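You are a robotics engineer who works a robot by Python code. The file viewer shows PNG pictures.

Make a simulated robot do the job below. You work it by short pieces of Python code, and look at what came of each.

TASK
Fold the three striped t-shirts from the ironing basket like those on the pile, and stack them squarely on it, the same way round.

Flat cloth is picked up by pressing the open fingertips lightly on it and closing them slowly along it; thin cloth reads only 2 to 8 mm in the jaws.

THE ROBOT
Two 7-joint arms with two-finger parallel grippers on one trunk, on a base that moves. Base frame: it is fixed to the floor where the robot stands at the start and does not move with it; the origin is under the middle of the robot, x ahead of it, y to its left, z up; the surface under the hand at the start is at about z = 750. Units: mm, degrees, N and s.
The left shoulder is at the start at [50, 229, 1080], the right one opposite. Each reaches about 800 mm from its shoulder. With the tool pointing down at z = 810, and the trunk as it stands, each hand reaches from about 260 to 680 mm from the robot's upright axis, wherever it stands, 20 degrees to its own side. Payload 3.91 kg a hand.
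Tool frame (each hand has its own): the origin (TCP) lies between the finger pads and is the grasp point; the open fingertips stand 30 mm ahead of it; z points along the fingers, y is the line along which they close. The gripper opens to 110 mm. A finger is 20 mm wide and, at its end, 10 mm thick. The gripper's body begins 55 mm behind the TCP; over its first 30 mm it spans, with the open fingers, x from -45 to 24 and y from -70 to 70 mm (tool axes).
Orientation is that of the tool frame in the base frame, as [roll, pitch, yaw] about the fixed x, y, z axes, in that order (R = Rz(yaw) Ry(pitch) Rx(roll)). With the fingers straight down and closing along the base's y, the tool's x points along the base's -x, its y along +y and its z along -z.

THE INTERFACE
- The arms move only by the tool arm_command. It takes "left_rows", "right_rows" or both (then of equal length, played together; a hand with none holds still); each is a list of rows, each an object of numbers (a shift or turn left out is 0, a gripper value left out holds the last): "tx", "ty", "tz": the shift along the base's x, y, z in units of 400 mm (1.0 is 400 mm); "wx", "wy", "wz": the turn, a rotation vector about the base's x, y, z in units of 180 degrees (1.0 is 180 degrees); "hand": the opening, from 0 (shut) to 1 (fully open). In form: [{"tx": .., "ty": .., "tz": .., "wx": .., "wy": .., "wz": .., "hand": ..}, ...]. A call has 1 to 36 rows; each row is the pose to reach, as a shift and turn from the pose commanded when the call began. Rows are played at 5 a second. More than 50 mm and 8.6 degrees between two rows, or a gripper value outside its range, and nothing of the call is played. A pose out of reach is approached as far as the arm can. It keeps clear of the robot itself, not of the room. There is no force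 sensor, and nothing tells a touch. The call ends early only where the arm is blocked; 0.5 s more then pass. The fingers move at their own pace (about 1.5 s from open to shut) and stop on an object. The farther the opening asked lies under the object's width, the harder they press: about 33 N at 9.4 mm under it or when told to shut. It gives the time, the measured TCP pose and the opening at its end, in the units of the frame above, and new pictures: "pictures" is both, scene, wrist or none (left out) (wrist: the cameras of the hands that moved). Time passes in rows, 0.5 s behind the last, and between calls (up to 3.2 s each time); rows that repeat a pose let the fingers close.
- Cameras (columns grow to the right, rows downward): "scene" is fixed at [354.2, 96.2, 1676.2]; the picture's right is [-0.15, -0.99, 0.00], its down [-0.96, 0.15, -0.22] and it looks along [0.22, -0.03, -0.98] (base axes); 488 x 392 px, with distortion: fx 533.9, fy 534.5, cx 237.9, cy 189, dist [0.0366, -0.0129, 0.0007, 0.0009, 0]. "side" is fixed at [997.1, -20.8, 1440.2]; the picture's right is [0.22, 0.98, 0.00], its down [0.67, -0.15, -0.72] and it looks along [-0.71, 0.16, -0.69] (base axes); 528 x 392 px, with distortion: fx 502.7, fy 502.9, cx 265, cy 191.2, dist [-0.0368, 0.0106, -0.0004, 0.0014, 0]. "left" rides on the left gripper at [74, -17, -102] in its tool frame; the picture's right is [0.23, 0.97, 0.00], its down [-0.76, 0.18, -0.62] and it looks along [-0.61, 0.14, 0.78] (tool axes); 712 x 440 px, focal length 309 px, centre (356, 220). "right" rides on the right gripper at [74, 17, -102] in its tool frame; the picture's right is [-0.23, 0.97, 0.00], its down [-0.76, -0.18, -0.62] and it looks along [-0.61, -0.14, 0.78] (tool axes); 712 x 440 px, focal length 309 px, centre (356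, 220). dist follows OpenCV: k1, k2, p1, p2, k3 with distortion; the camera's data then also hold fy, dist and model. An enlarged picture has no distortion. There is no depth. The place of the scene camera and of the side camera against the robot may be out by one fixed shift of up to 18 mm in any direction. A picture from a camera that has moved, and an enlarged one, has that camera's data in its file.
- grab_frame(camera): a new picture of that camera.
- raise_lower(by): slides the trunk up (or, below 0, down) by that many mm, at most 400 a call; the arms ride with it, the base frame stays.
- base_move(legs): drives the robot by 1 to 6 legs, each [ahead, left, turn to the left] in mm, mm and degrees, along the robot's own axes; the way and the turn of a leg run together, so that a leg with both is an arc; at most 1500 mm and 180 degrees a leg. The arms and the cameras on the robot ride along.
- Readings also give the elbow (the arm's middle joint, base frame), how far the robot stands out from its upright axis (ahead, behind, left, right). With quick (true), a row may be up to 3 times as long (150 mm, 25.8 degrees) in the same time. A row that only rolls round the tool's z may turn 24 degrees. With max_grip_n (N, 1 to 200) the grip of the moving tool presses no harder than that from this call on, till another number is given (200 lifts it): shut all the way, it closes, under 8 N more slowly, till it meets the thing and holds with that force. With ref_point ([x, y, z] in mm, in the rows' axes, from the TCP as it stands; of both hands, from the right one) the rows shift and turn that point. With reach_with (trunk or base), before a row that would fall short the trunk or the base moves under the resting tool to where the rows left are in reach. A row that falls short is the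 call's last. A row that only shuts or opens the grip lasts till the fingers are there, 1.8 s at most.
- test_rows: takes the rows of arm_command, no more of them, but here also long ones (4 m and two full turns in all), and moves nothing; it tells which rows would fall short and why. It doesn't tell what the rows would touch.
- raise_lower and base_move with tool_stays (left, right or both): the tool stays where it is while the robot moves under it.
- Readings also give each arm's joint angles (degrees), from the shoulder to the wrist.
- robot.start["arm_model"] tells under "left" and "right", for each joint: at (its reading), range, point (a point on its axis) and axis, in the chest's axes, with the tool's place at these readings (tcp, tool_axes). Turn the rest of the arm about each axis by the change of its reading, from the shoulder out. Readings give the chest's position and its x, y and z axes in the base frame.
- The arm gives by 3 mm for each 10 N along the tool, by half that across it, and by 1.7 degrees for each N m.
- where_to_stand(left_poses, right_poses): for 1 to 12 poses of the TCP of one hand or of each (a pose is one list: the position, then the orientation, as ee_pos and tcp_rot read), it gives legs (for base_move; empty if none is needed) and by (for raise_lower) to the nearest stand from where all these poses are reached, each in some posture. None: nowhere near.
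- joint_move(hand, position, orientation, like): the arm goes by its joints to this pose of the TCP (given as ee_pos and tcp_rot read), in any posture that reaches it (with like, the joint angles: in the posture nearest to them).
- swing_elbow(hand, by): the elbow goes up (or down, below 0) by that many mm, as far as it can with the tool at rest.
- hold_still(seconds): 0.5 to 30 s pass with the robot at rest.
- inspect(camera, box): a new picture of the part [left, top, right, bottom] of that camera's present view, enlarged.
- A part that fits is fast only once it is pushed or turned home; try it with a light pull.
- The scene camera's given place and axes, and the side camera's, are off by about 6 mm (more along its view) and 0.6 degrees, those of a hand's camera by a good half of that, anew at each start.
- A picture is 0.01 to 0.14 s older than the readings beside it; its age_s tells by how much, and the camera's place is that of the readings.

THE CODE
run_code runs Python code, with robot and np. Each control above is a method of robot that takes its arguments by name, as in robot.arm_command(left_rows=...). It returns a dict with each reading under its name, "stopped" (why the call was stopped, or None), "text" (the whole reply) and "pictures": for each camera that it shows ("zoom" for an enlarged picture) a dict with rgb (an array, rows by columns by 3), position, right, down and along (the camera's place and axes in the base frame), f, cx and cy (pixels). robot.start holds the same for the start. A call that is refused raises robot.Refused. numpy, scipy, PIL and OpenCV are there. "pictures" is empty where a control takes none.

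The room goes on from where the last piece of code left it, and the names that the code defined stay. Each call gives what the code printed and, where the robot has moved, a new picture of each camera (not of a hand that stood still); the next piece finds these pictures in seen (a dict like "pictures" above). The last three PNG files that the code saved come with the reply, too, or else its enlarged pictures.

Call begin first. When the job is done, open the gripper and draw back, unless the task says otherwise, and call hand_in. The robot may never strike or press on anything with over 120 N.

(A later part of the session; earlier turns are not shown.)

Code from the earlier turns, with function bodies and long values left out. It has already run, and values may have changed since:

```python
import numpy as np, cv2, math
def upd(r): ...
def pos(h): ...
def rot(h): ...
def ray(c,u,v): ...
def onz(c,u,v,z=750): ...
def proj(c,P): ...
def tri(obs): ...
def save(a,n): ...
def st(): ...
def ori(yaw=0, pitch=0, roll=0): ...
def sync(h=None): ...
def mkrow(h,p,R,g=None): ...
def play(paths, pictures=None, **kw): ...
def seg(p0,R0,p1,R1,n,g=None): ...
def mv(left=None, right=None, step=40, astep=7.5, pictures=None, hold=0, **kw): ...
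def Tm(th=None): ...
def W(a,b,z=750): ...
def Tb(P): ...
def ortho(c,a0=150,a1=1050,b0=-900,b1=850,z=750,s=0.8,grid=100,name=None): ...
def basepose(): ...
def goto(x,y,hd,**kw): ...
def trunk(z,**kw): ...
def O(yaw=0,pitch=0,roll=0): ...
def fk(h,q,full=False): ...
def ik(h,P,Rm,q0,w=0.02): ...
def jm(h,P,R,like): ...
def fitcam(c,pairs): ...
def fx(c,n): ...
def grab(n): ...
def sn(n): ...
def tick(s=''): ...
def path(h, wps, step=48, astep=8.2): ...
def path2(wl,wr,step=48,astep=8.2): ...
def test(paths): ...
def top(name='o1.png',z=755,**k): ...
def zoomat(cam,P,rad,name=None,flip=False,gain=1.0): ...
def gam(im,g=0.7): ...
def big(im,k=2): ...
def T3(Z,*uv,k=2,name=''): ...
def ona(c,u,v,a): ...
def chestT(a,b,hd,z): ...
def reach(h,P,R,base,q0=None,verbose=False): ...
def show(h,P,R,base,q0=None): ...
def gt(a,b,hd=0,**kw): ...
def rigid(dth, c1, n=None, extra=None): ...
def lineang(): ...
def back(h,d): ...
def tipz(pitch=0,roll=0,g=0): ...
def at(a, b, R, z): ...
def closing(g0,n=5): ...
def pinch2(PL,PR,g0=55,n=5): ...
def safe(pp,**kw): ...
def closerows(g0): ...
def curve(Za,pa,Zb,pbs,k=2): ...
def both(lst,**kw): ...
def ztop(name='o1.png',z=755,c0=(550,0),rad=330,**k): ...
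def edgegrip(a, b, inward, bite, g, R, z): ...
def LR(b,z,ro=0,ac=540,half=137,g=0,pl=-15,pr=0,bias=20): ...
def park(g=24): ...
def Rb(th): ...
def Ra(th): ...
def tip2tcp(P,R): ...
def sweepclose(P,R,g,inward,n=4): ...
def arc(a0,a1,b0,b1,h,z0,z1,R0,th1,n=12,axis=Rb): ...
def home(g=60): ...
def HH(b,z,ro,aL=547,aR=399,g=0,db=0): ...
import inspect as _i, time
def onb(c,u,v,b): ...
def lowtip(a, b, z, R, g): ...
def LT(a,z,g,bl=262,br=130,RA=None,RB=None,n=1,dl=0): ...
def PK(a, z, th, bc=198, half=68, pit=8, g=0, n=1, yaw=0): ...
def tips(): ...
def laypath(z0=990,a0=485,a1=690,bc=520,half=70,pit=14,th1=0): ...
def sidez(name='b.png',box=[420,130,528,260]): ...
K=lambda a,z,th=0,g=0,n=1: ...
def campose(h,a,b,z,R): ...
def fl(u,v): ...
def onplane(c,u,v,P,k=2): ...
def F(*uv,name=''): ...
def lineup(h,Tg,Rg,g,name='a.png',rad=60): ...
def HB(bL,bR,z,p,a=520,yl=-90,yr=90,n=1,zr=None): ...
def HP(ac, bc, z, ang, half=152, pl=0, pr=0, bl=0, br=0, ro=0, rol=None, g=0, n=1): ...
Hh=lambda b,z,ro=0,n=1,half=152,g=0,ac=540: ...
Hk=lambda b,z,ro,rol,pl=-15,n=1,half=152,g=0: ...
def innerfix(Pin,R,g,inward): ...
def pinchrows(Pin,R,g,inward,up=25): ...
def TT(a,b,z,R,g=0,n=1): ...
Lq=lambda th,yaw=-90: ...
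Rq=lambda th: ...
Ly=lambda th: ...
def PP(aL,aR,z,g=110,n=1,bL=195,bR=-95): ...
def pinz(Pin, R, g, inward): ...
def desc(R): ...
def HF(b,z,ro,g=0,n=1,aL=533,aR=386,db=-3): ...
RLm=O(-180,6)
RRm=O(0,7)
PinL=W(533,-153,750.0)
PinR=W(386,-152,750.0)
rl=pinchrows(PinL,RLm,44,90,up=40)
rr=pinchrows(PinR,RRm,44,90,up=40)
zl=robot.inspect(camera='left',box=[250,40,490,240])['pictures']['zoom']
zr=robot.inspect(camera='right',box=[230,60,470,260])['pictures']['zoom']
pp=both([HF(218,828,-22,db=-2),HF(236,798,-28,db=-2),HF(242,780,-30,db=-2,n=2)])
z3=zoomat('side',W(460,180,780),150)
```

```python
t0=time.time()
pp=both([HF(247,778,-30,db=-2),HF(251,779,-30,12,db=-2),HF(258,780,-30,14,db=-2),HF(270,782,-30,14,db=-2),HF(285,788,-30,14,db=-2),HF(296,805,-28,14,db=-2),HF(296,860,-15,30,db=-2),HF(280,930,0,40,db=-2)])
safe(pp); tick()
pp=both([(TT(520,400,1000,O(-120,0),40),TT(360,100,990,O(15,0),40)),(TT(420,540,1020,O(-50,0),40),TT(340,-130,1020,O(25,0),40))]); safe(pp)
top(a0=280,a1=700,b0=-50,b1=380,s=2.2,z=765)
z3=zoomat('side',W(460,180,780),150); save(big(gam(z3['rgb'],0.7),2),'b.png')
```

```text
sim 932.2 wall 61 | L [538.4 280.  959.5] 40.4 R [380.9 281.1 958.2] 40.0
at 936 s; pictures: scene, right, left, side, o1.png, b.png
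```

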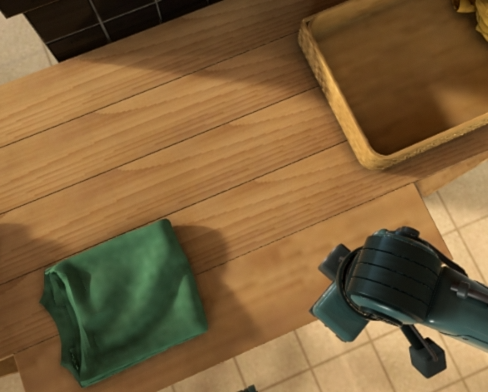

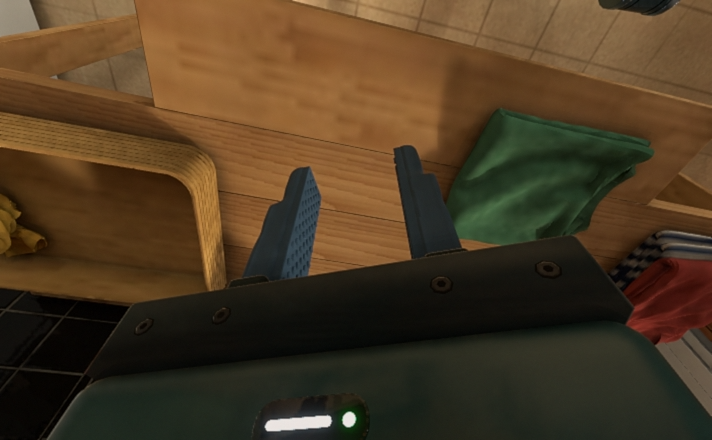

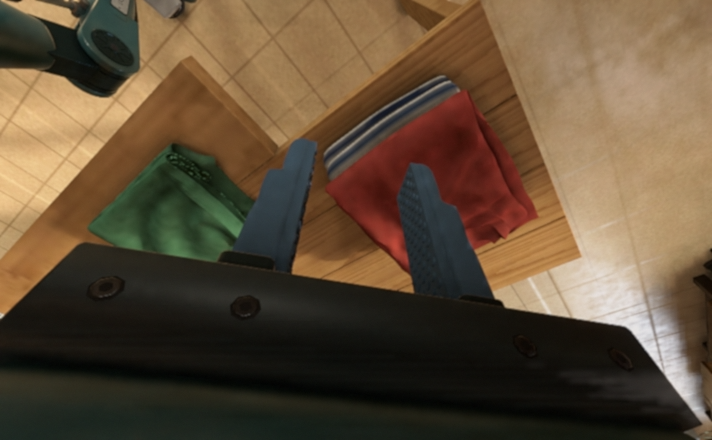

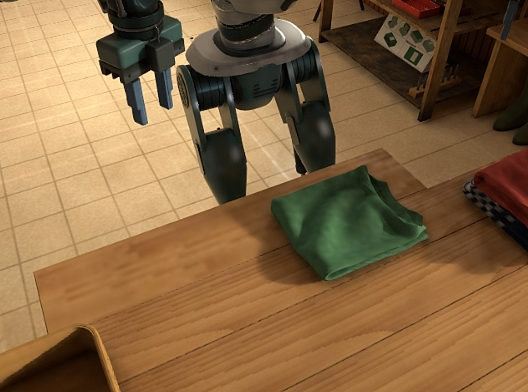

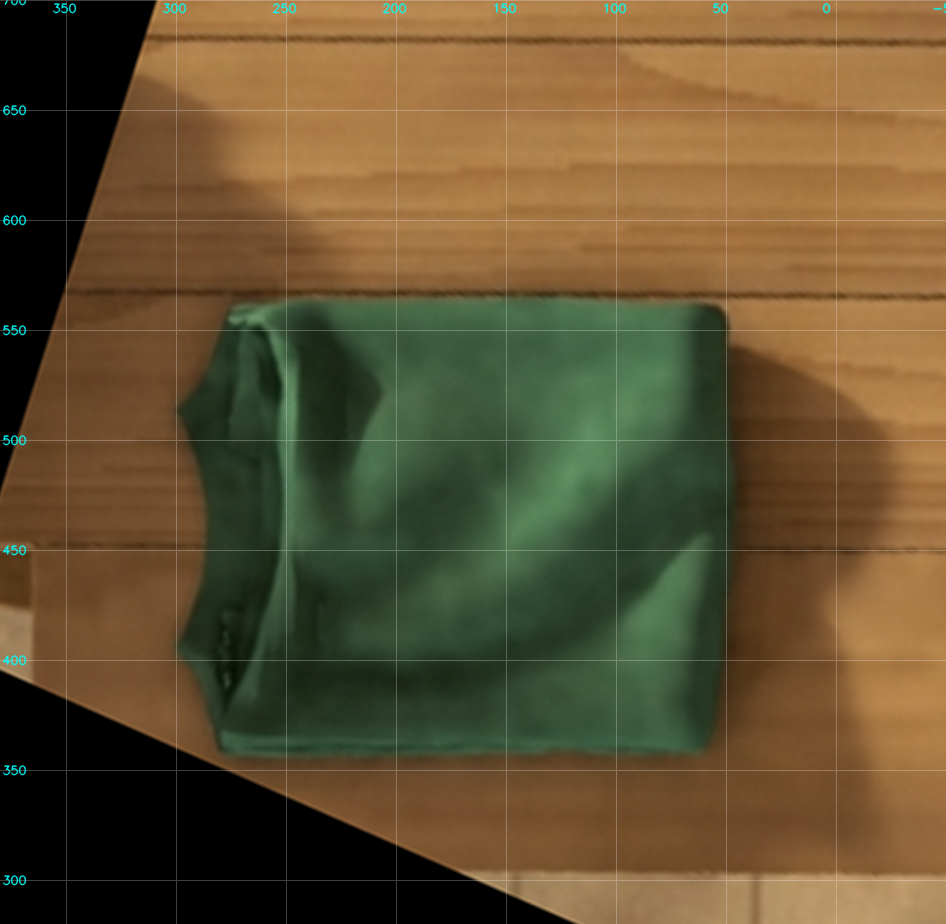

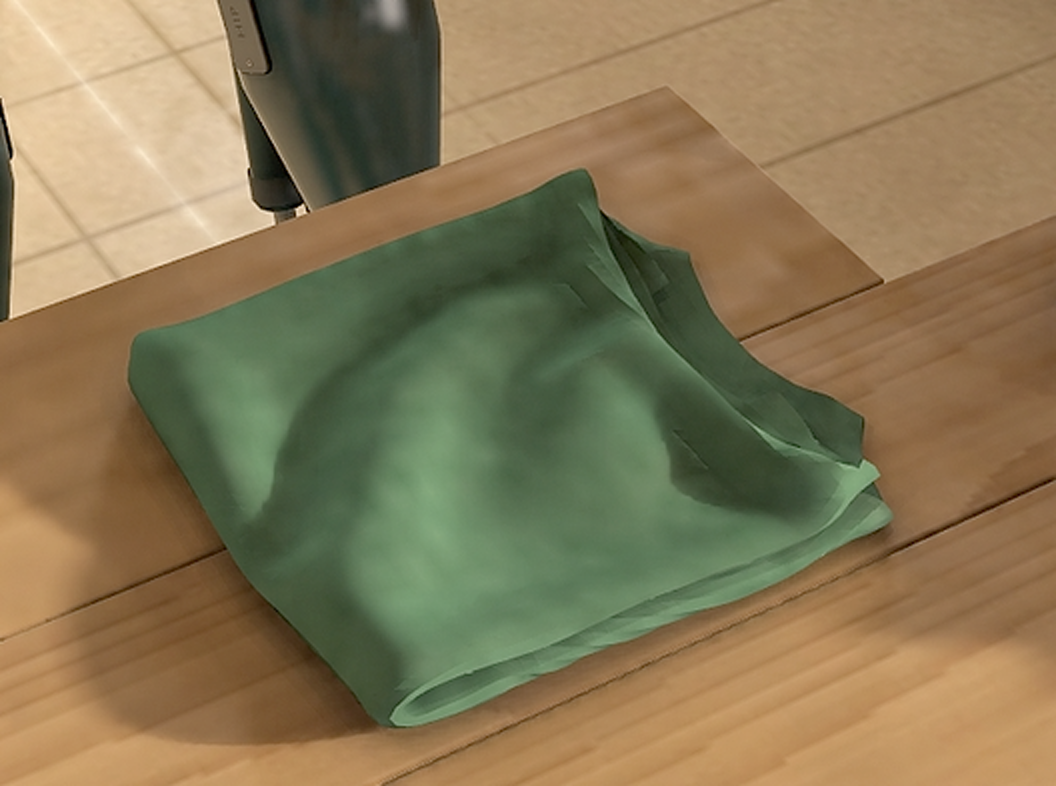

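```python
z2=zoomat('scene',W(460,200,780),120); save(big(gam(z2['rgb'],0.6),2),'a.png')
Rr_=O(5,30); Pr_=campose('right',170,190,900,Rr_); print(Tb(Pr_))
cl=grab('left'); z4=zoomat('left',W(460,230,775),110); save(big(gam(z4['rgb'][::-1,::-1],0.6),2),'b.png')
```

```text
[286.1 183.1 848.7]
at 936 s; pictures: a.png, b.png
```

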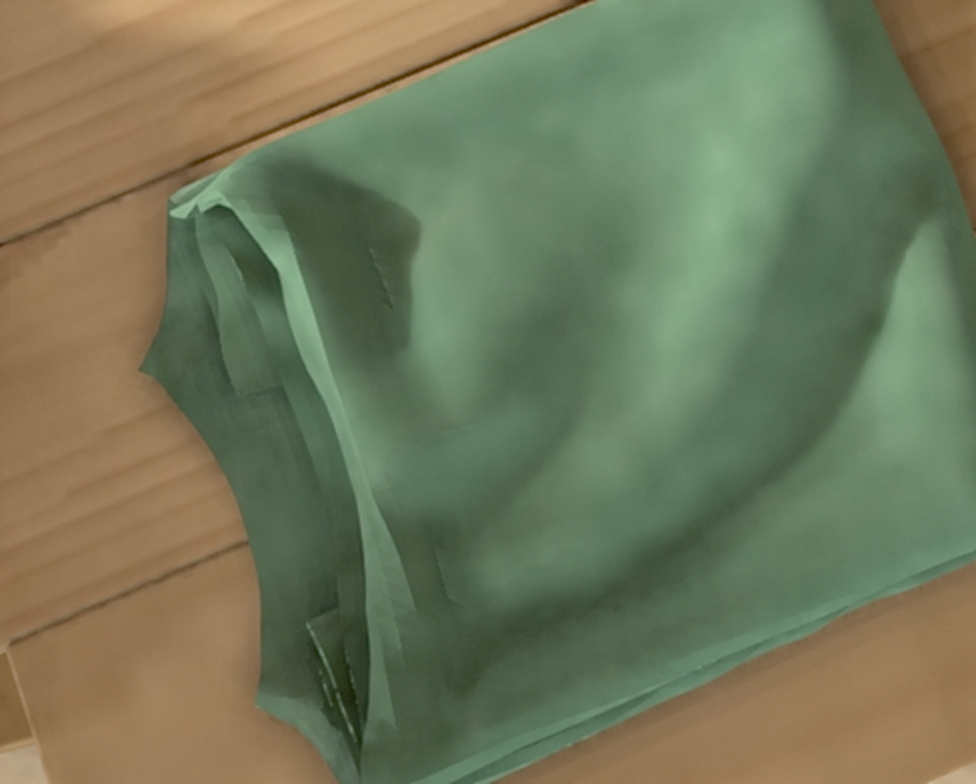

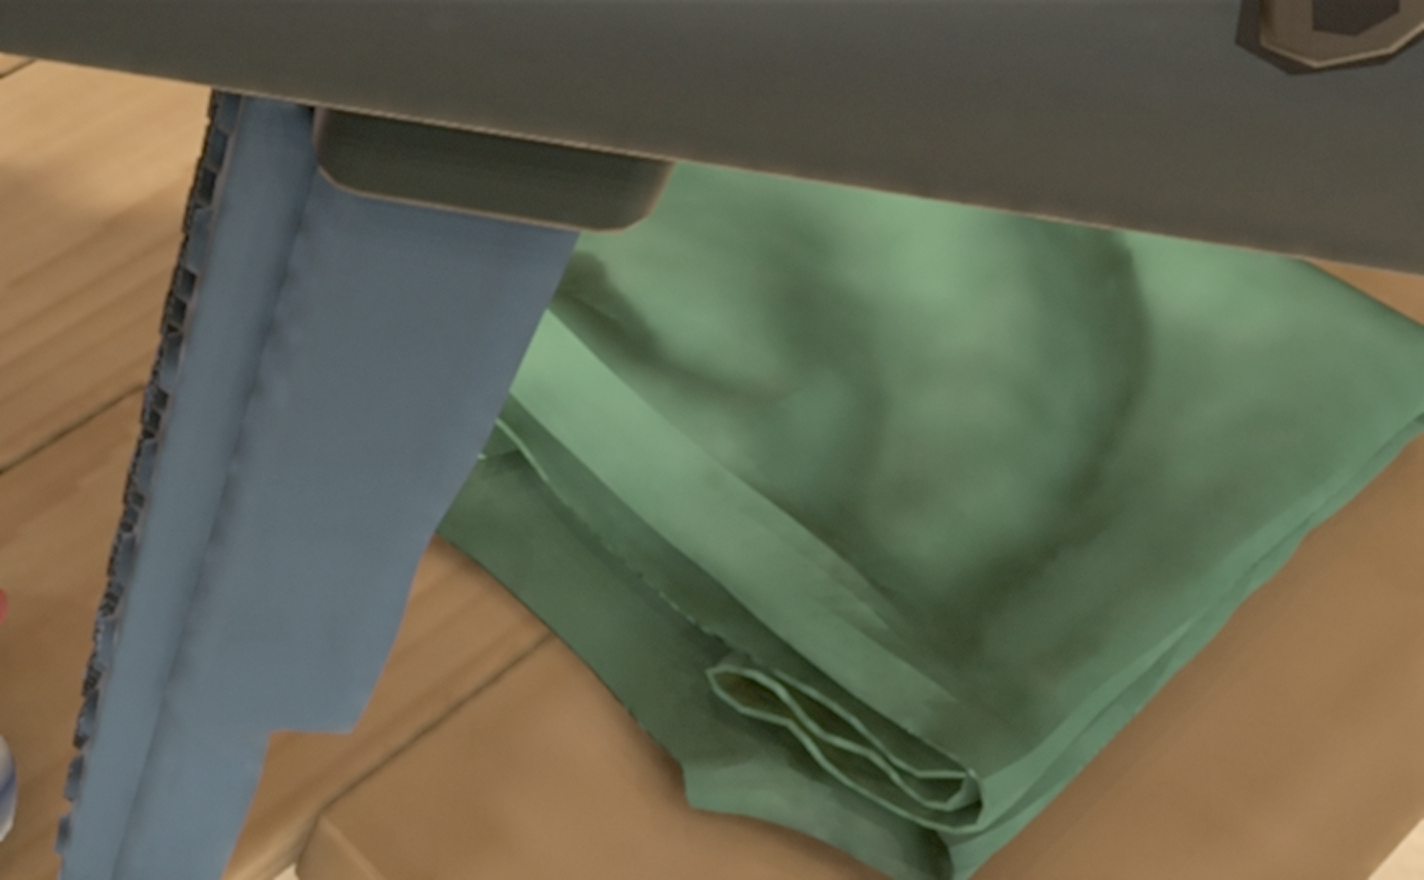

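```python
def along(zA,uv,zB,flipB=True,zs=range(760,805,5)):
    for zz in zs:
        Pq=onz(zA,uv[0]/2,uv[1]/2,zz); u,v=proj(zB,Pq)[0]*2
        if flipB: u,v=fl(u,v)
        print(zz,np.round(Tb(Pq)[:2]),round(u),round(v))
print('crest'); along(z2,(345,420),z4)
print('edge'); along(z2,(358,520),z4)
```

```text
crest
760 [473. 249.] 596 473
765 [473. 247.] 608 460
770 [472. 246.] 620 447
775 [472. 244.] 632 433
780 [471. 243.] 644 420
785 [471. 242.] 656 406
790 [470. 240.] 669 392
795 [469. 239.] 681 378
800 [469. 238.] 694 363
edge
760 [443. 255.] 677 563
765 [443. 254.] 690 550
770 [443. 252.] 702 536
775 [442. 251.] 715 522
780 [442. 249.] 727 509
785 [441. 248.] 740 495
790 [441. 247.] 753 480
795 [441. 245.] 767 466
800 [440. 244.] 780 451
at 936 s; pictures: none, as the robot has not moved
```

```python
t0=time.time()
def turnrows(c0,c1,y0,y1,z=756):
    out=[TT(c0[0],c0[1],840,O(y0,0),110),TT(c0[0],c0[1],795,O(y0,0),110),TT(c0[0],c0[1],z,O(y0,0),110,3)]
    out+=[TT(c0[0],c0[1],z,O(y1,0),110,14),TT(c1[0],c1[1],z,O(y1,0),110,5),TT(c1[0],c1[1],z,O(y1,0),110),TT(c1[0],c1[1],800,O(y1,0),110,2),TT(c1[0]+20,c1[1],880,O(y1,0),110)]
    return out
c0=(460,165)   # 135 from the neck points, 115 from the fold
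wr=turnrows(c0,(366,190),0,90,z=757)
pp={'right':path('right',wr)}; print(len(pp['right']))
safe({'right':path('right',wr[:4])}); tick()
top(a0=250,a1=700,b0=-50,b1=380,s=2.2,z=765)
```

```text
36
 sim 941.6 wall 108 | L [ 421.6  539.8 1047.5] 40.4 R [460.  164.7 788.6] 109.5
at 942 s; pictures: scene, right, side, o1.png
```

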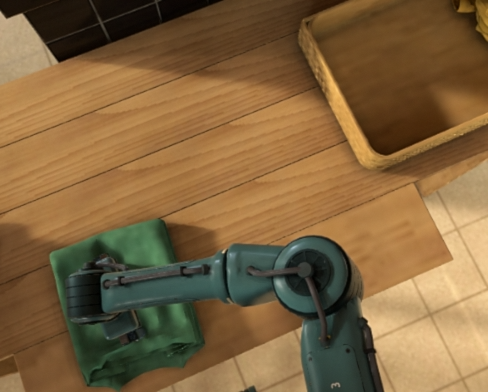

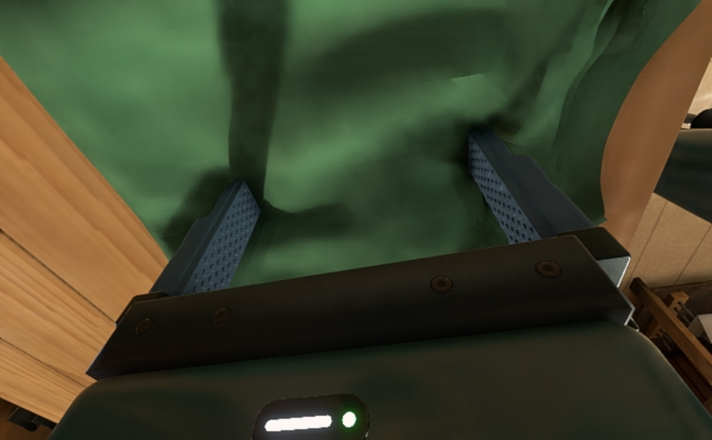

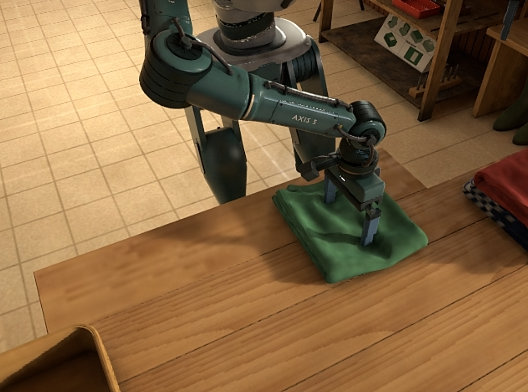

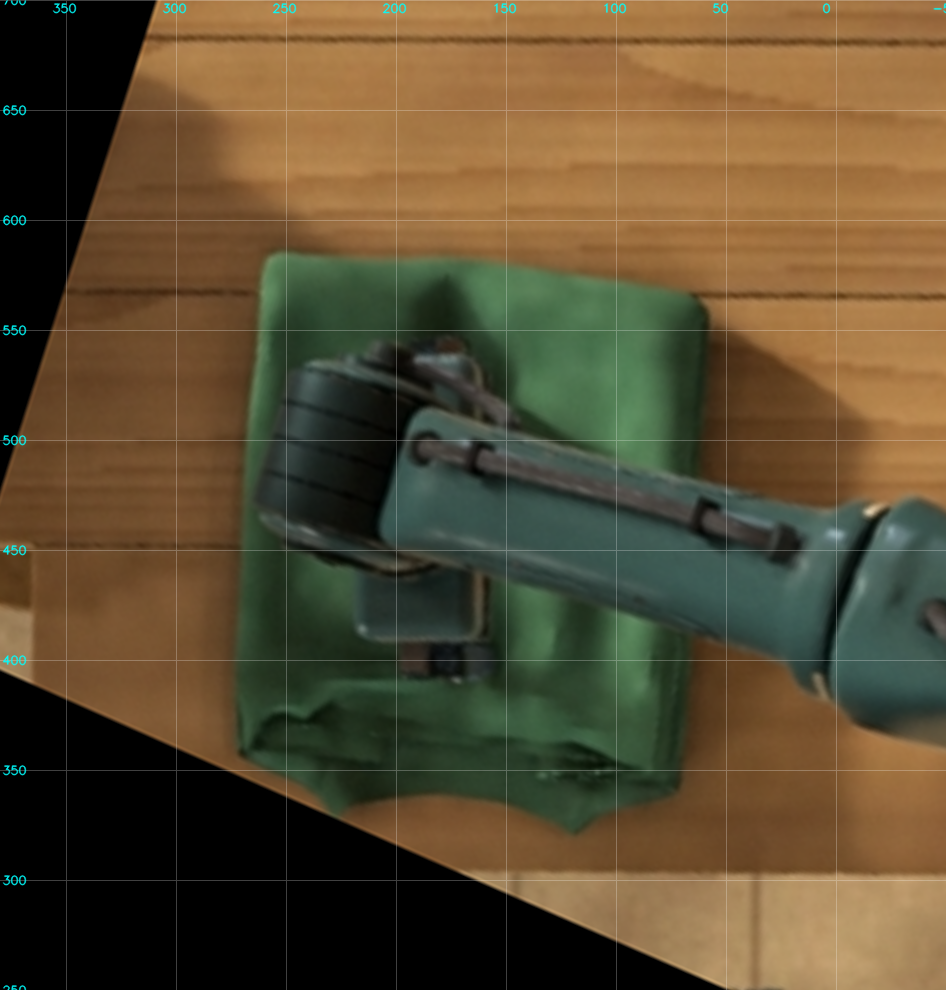

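```python
t0=time.time()
safe({'right':path('right',[TT(460,165,757,O(94.5,0),110,2),TT(460,165,757,O(94.5,0),110),TT(460,165,800,O(94.5,0),110,2),TT(440,120,900,O(70,0),110),TT(380,-100,1000,O(30,0),40)])}); tick()
top(a0=250,a1=700,b0=-50,b1=380,s=2.2,z=768)
z2=zoomat('scene',W(400,170,780),100); save(big(gam(z2['rgb'],0.6),2),'a.png')
z3=zoomat('side',W(440,170,780),130); save(big(gam(z3['rgb'],0.7),2),'b.png')
```

```text
sim 945.3 wall 52 | L [ 421.7  539.8 1047.5] 40.4 R [ 381.4 -101.7 1030.7] 40.2
at 945 s; pictures: scene, right, side, o1.png, a.png, b.png
```

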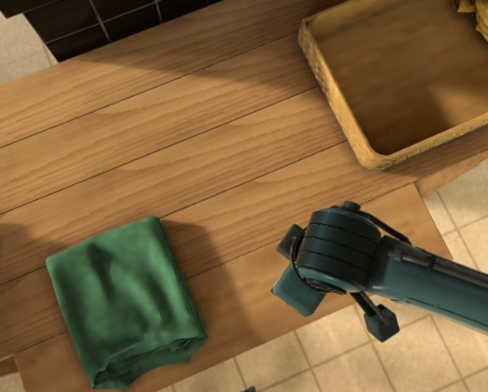

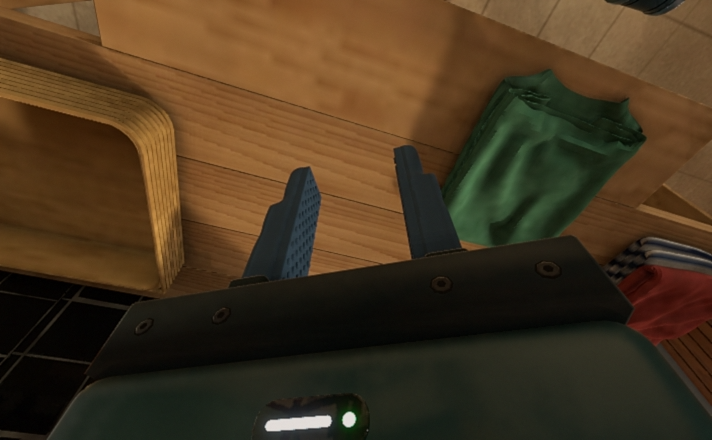

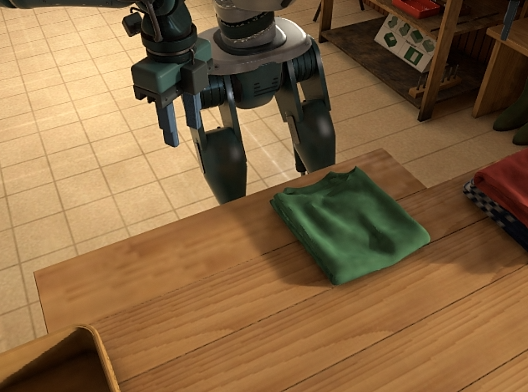

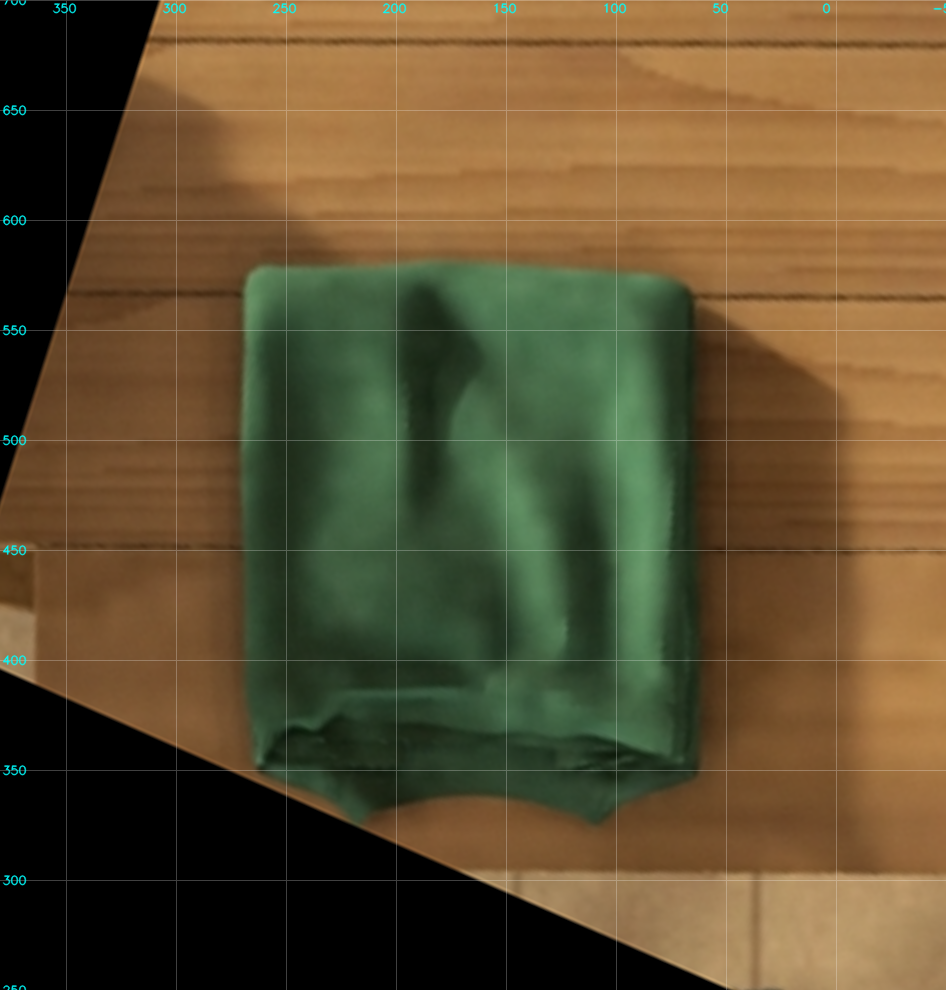

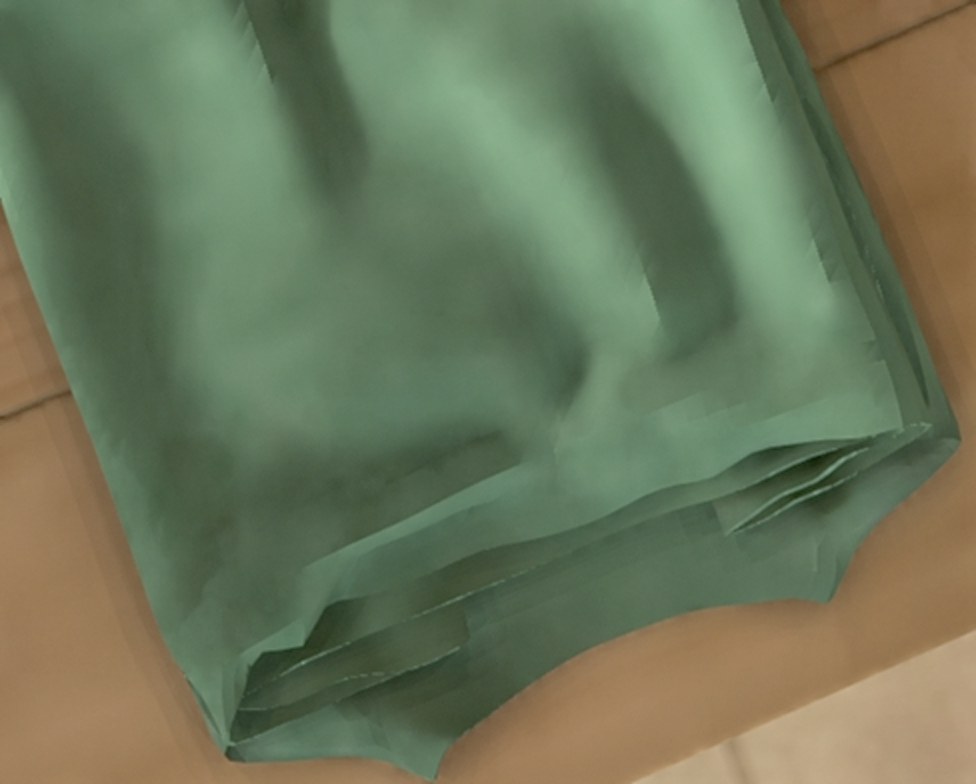

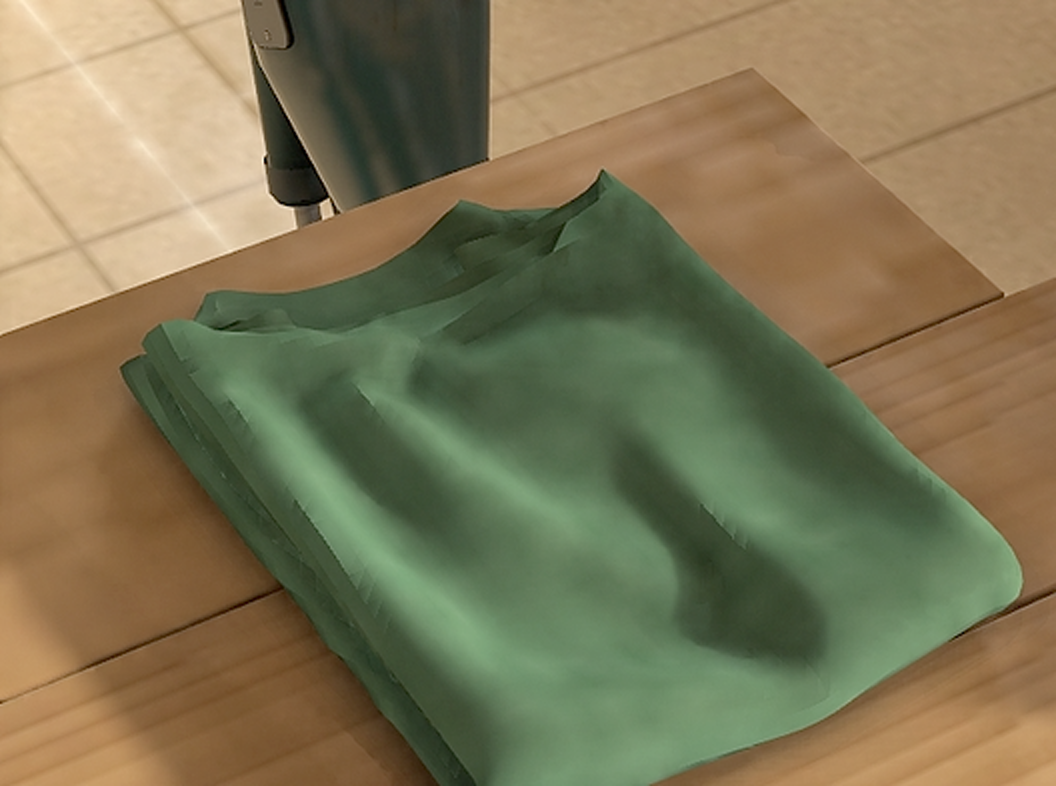

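```python
t0=time.time()
gt(-60,160,0)
B=O(0,0)
safe({'right':path('right',[TT(450,165,850,B,110),TT(450,165,795,B,110),TT(450,165,758,B,110,3),TT(352,172,758,B,110,7),TT(352,172,758,B,110),TT(352,172,800,B,110,2),TT(340,120,900,O(20,0),110),TT(280,-100,980,O(40,0),110)])}); tick()
top(a0=250,a1=600,b0=-20,b1=350,s=2.2,z=768)
z3=zoomat('side',W(350,170,770),140); save(big(gam(z3['rgb'],0.7),2),'b.png')
```

```text
base [-91.7 145.4  15.1] table [-50.9 164.2]
 sim 954.2 wall 132 | L [ 346.3  482.5 1047.3] 40.4 R [ 283.1 -101.2 1011.4] 109.8
at 954 s; pictures: scene, right, left, side, o1.png, b.png
```

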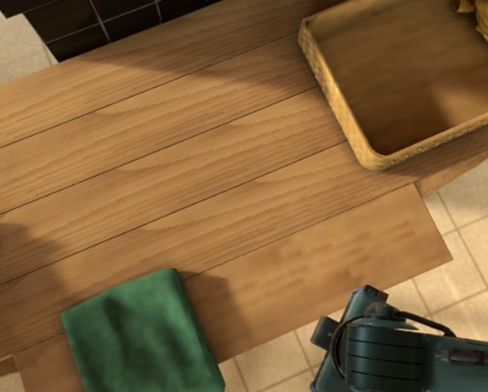

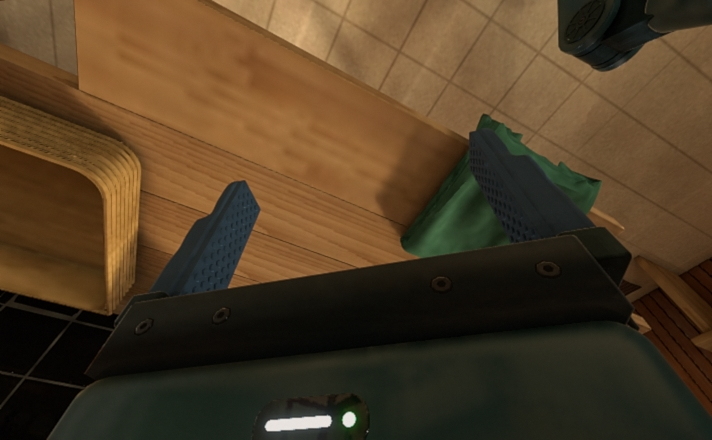

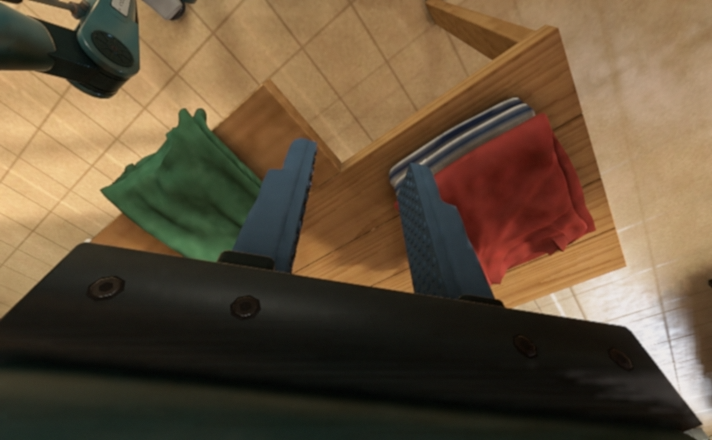

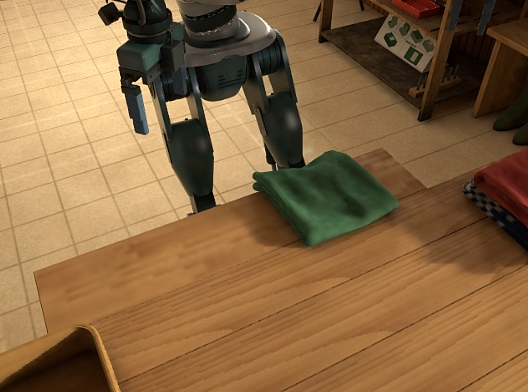

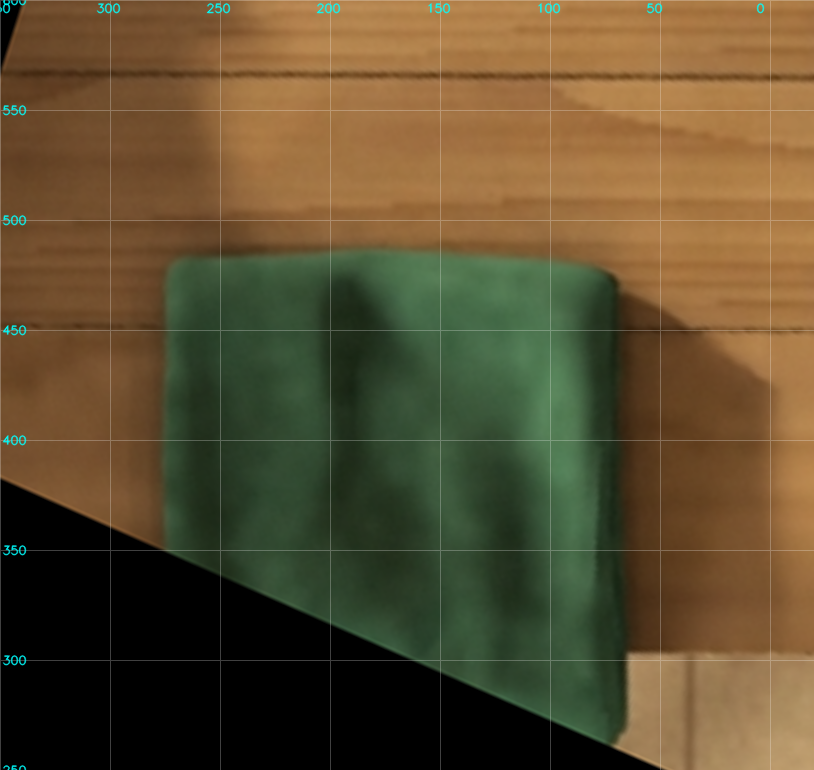

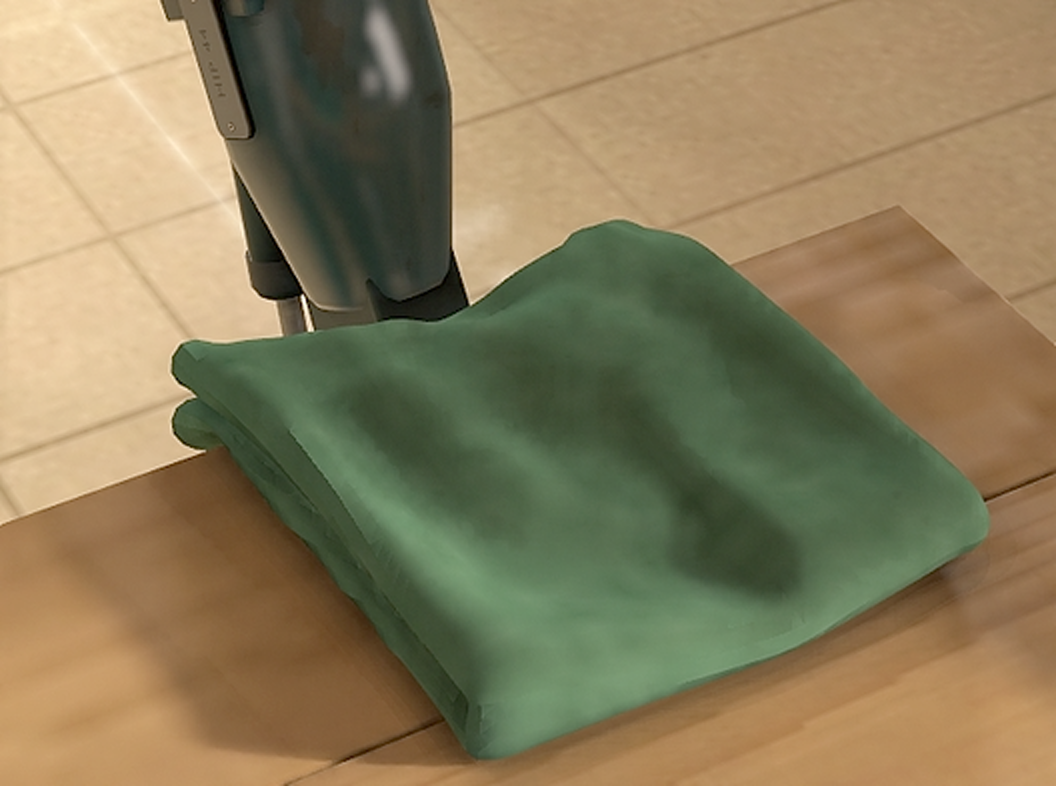

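```python
t0=time.time()
pp=both([(TT(330,400,1000,O(-70,0),110),TT(300,-60,1000,O(70,0),110))]); safe(pp)
gt(-168,150,0); trunk(1175)
BC=171.5
def LT2(a,z,g,th=-84,half=66,n=1,bc=None,pit=8):
    bc=BC if bc is None else bc
    A=Rb(th)*O(-90,pit); B=Rb(th)*O(90,pit)
    return ((lowtip(a,bc+half,z,A,g),A,g,n),(lowtip(a,bc-half,z,B,g),B,g,n))
pp=both([LT2(215,900,110,-20,110),LT2(215,800,110,-50,90),LT2(212,715,110,-70,75)])
test(pp)
```

```text
base [-203.3   96.9   14.7] table [-171.3  146.2]
every row is in reach
at 958 s; pictures: scene, right, left, side
```

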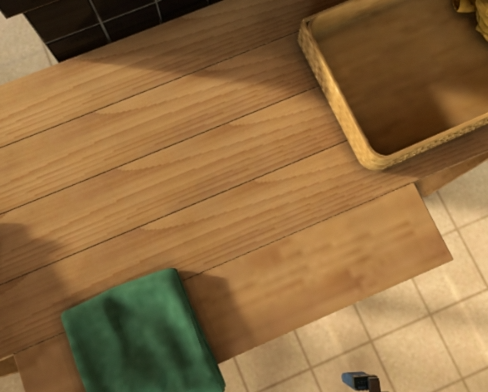

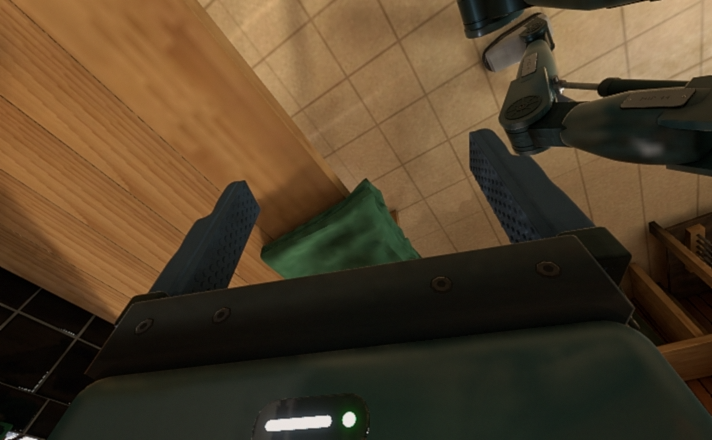

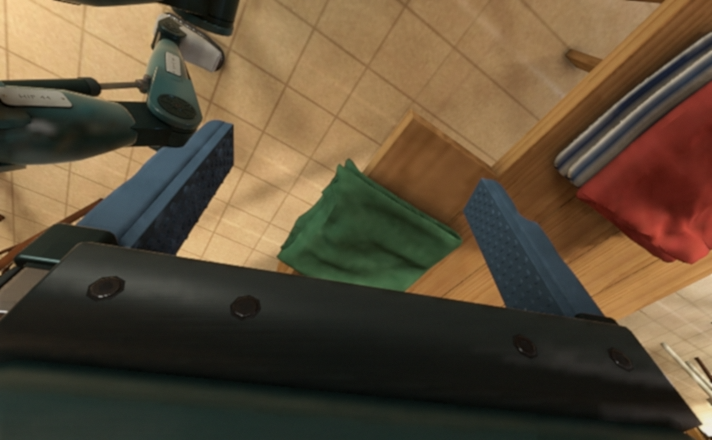

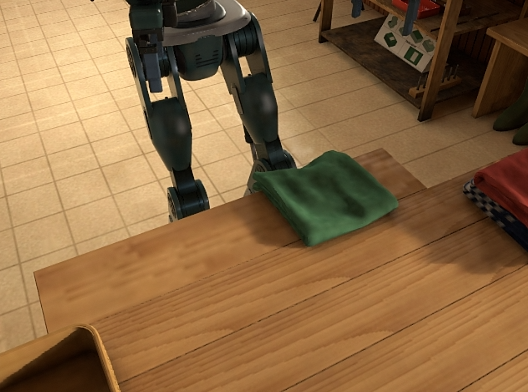

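```python
t0=time.time()
safe(pp); print(tips()); tick(); st()
cl=grab('left'); cr=grab('right')
save(np.vstack([gam(cl['rgb']),gam(cr['rgb'])]),'a.png')
```

```text
(array([232.1, 246.8, 765.8]), array([229.6,  96.1, 763.5]))
 sim 961.0 wall 4 | L [204.1 250.8 775.8] 110.1 R [201.7  91.9 773.8] 109.8
clock 961.0
left_ee_pos [132.2, 295.1, 775.8]
left_tcp_rot [109.5, 2.8, 97.7]
left_opening 110.1
left_joint angles [35.9, 37.7, -104.9, 111.1, -45.3, -77.9, 21.1]
left_elbow [-116.1, 542.5, 962.4]
right_ee_pos [171.0, 141.0, 773.8]
right_tcp_rot [-110.0, 2.6, -67.5]
right_opening 109.8
right_joint angles [53.0, 22.0, -125.4, 107.4, -31.1, -91.6, 32.1]
right_elbow [151.4, -148.8, 986.3]
robot x, y, heading [-203.8, 96.7, 14.7]
chest position [-203.3, 99.8, 1175.0]
trunk travel left (down, up) [-394.0, 109.0]
at 961 s; pictures: scene, right, left, side, a.png
```

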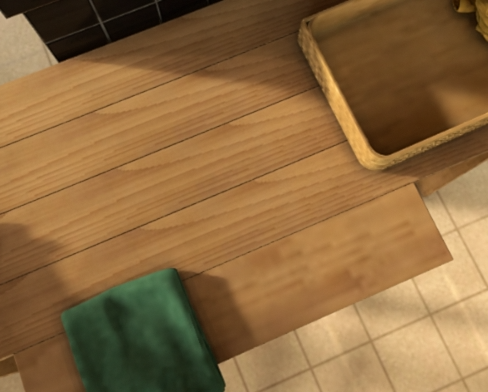

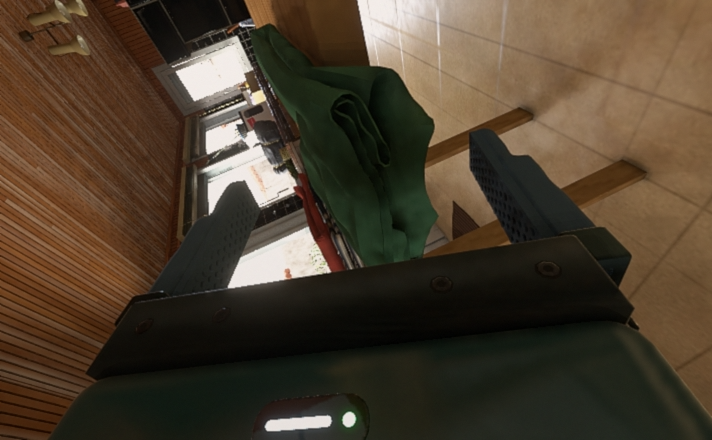

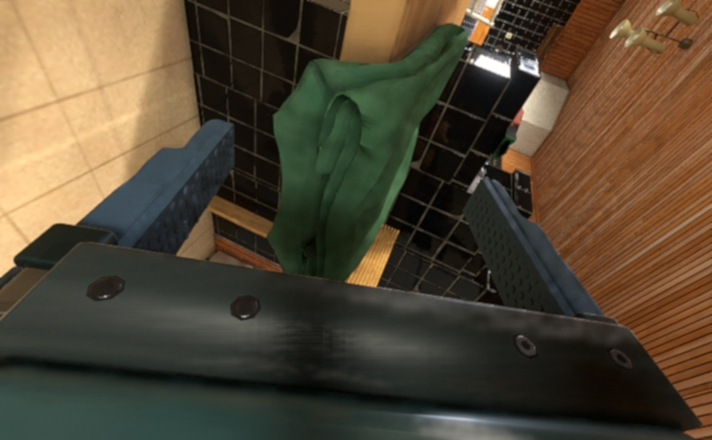

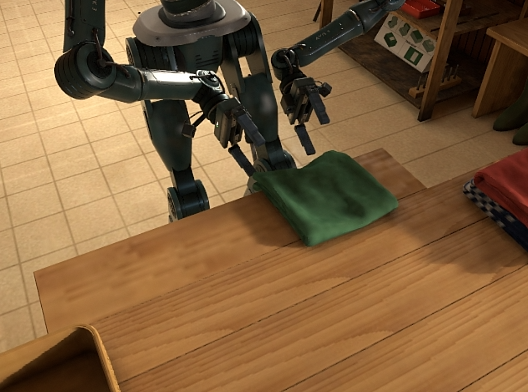

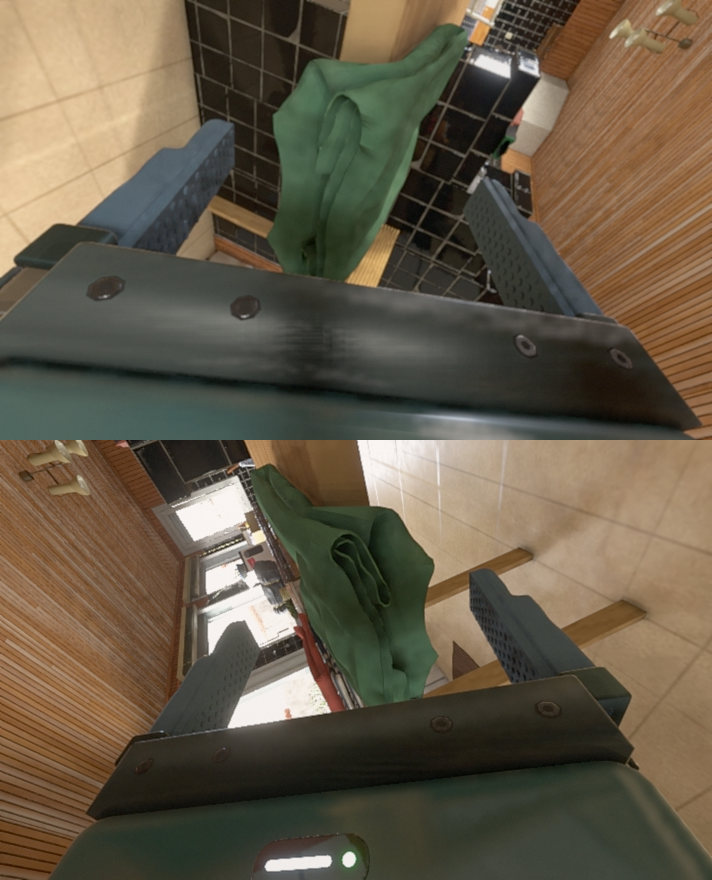

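```python
t0=time.time()
T3([cl,cr],(268,236),(433,121),k=1,name='right neck pt')
T3([cl,cr],(274,116),(437,215),k=1,name='left neck pt')
pp=both([LT2(232,690,110,-76,70),LT2(262,682,110,-82,67),LT2(295,682,110,-84,66,n=2)])
test(pp)
```

```text
right neck pt [270.  114.8 696. ] [0.6 0.6]
left neck pt [286.3 223.7 687.3] [0.8 0.8]
every row is in reach
at 961 s; pictures: scene, side
```

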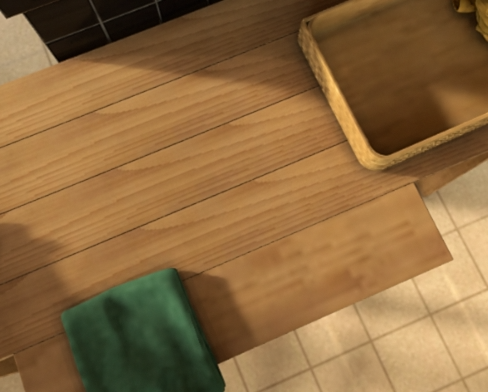

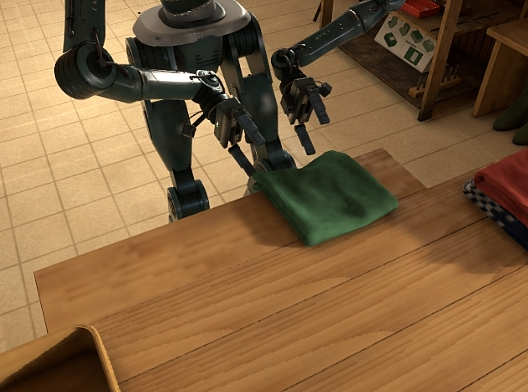

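```python
t0=time.time()
BC=170
def LT3(a,z,g,dzl=0,dzr=0,dal=0,dar=0,**k):
    return (LT2(a+dal,z+dzl,g,**k)[0],LT2(a+dar,z+dzr,g,**k)[1])
pp=both([LT3(235,684,110,-2,3,th=-76,half=70),LT3(265,679,110,0,6,th=-82,half=68),LT3(300,678,110,0,6,half=68),LT3(326,678,110,0,6,dar=-8,half=68,n=2)])
safe(pp); print(tips())
cl=grab('left'); cr=grab('right'); save(np.vstack([gam(cl['rgb']),gam(cr['rgb'])]),'a.png')
pp=both([LT3(326,690,110,0,5,dar=-8,half=68),LT3(316,699,110,0,4,dar=-6,half=68),LT3(304,708,110,0,2,dar=-3,half=68),LT3(294,717,110,half=68),LT3(289,727,110,half=68),LT3(287,738,110,half=68,n=2)])
safe(pp); tick()
cl=grab('left'); cr=grab('right'); save(np.vstack([gam(cl['rgb']),gam(cr['rgb'])]),'b.png')
```

```text
(array([331.1, 238.8, 731.6]), array([324.4, 100.9, 735.8]))
 sim 964.5 wall 41 | L [264.  241.5 794.8] 109.8 R [263.7  96.  794.9] 109.8
at 964 s; pictures: scene, right, left, side, a.png, b.png
```

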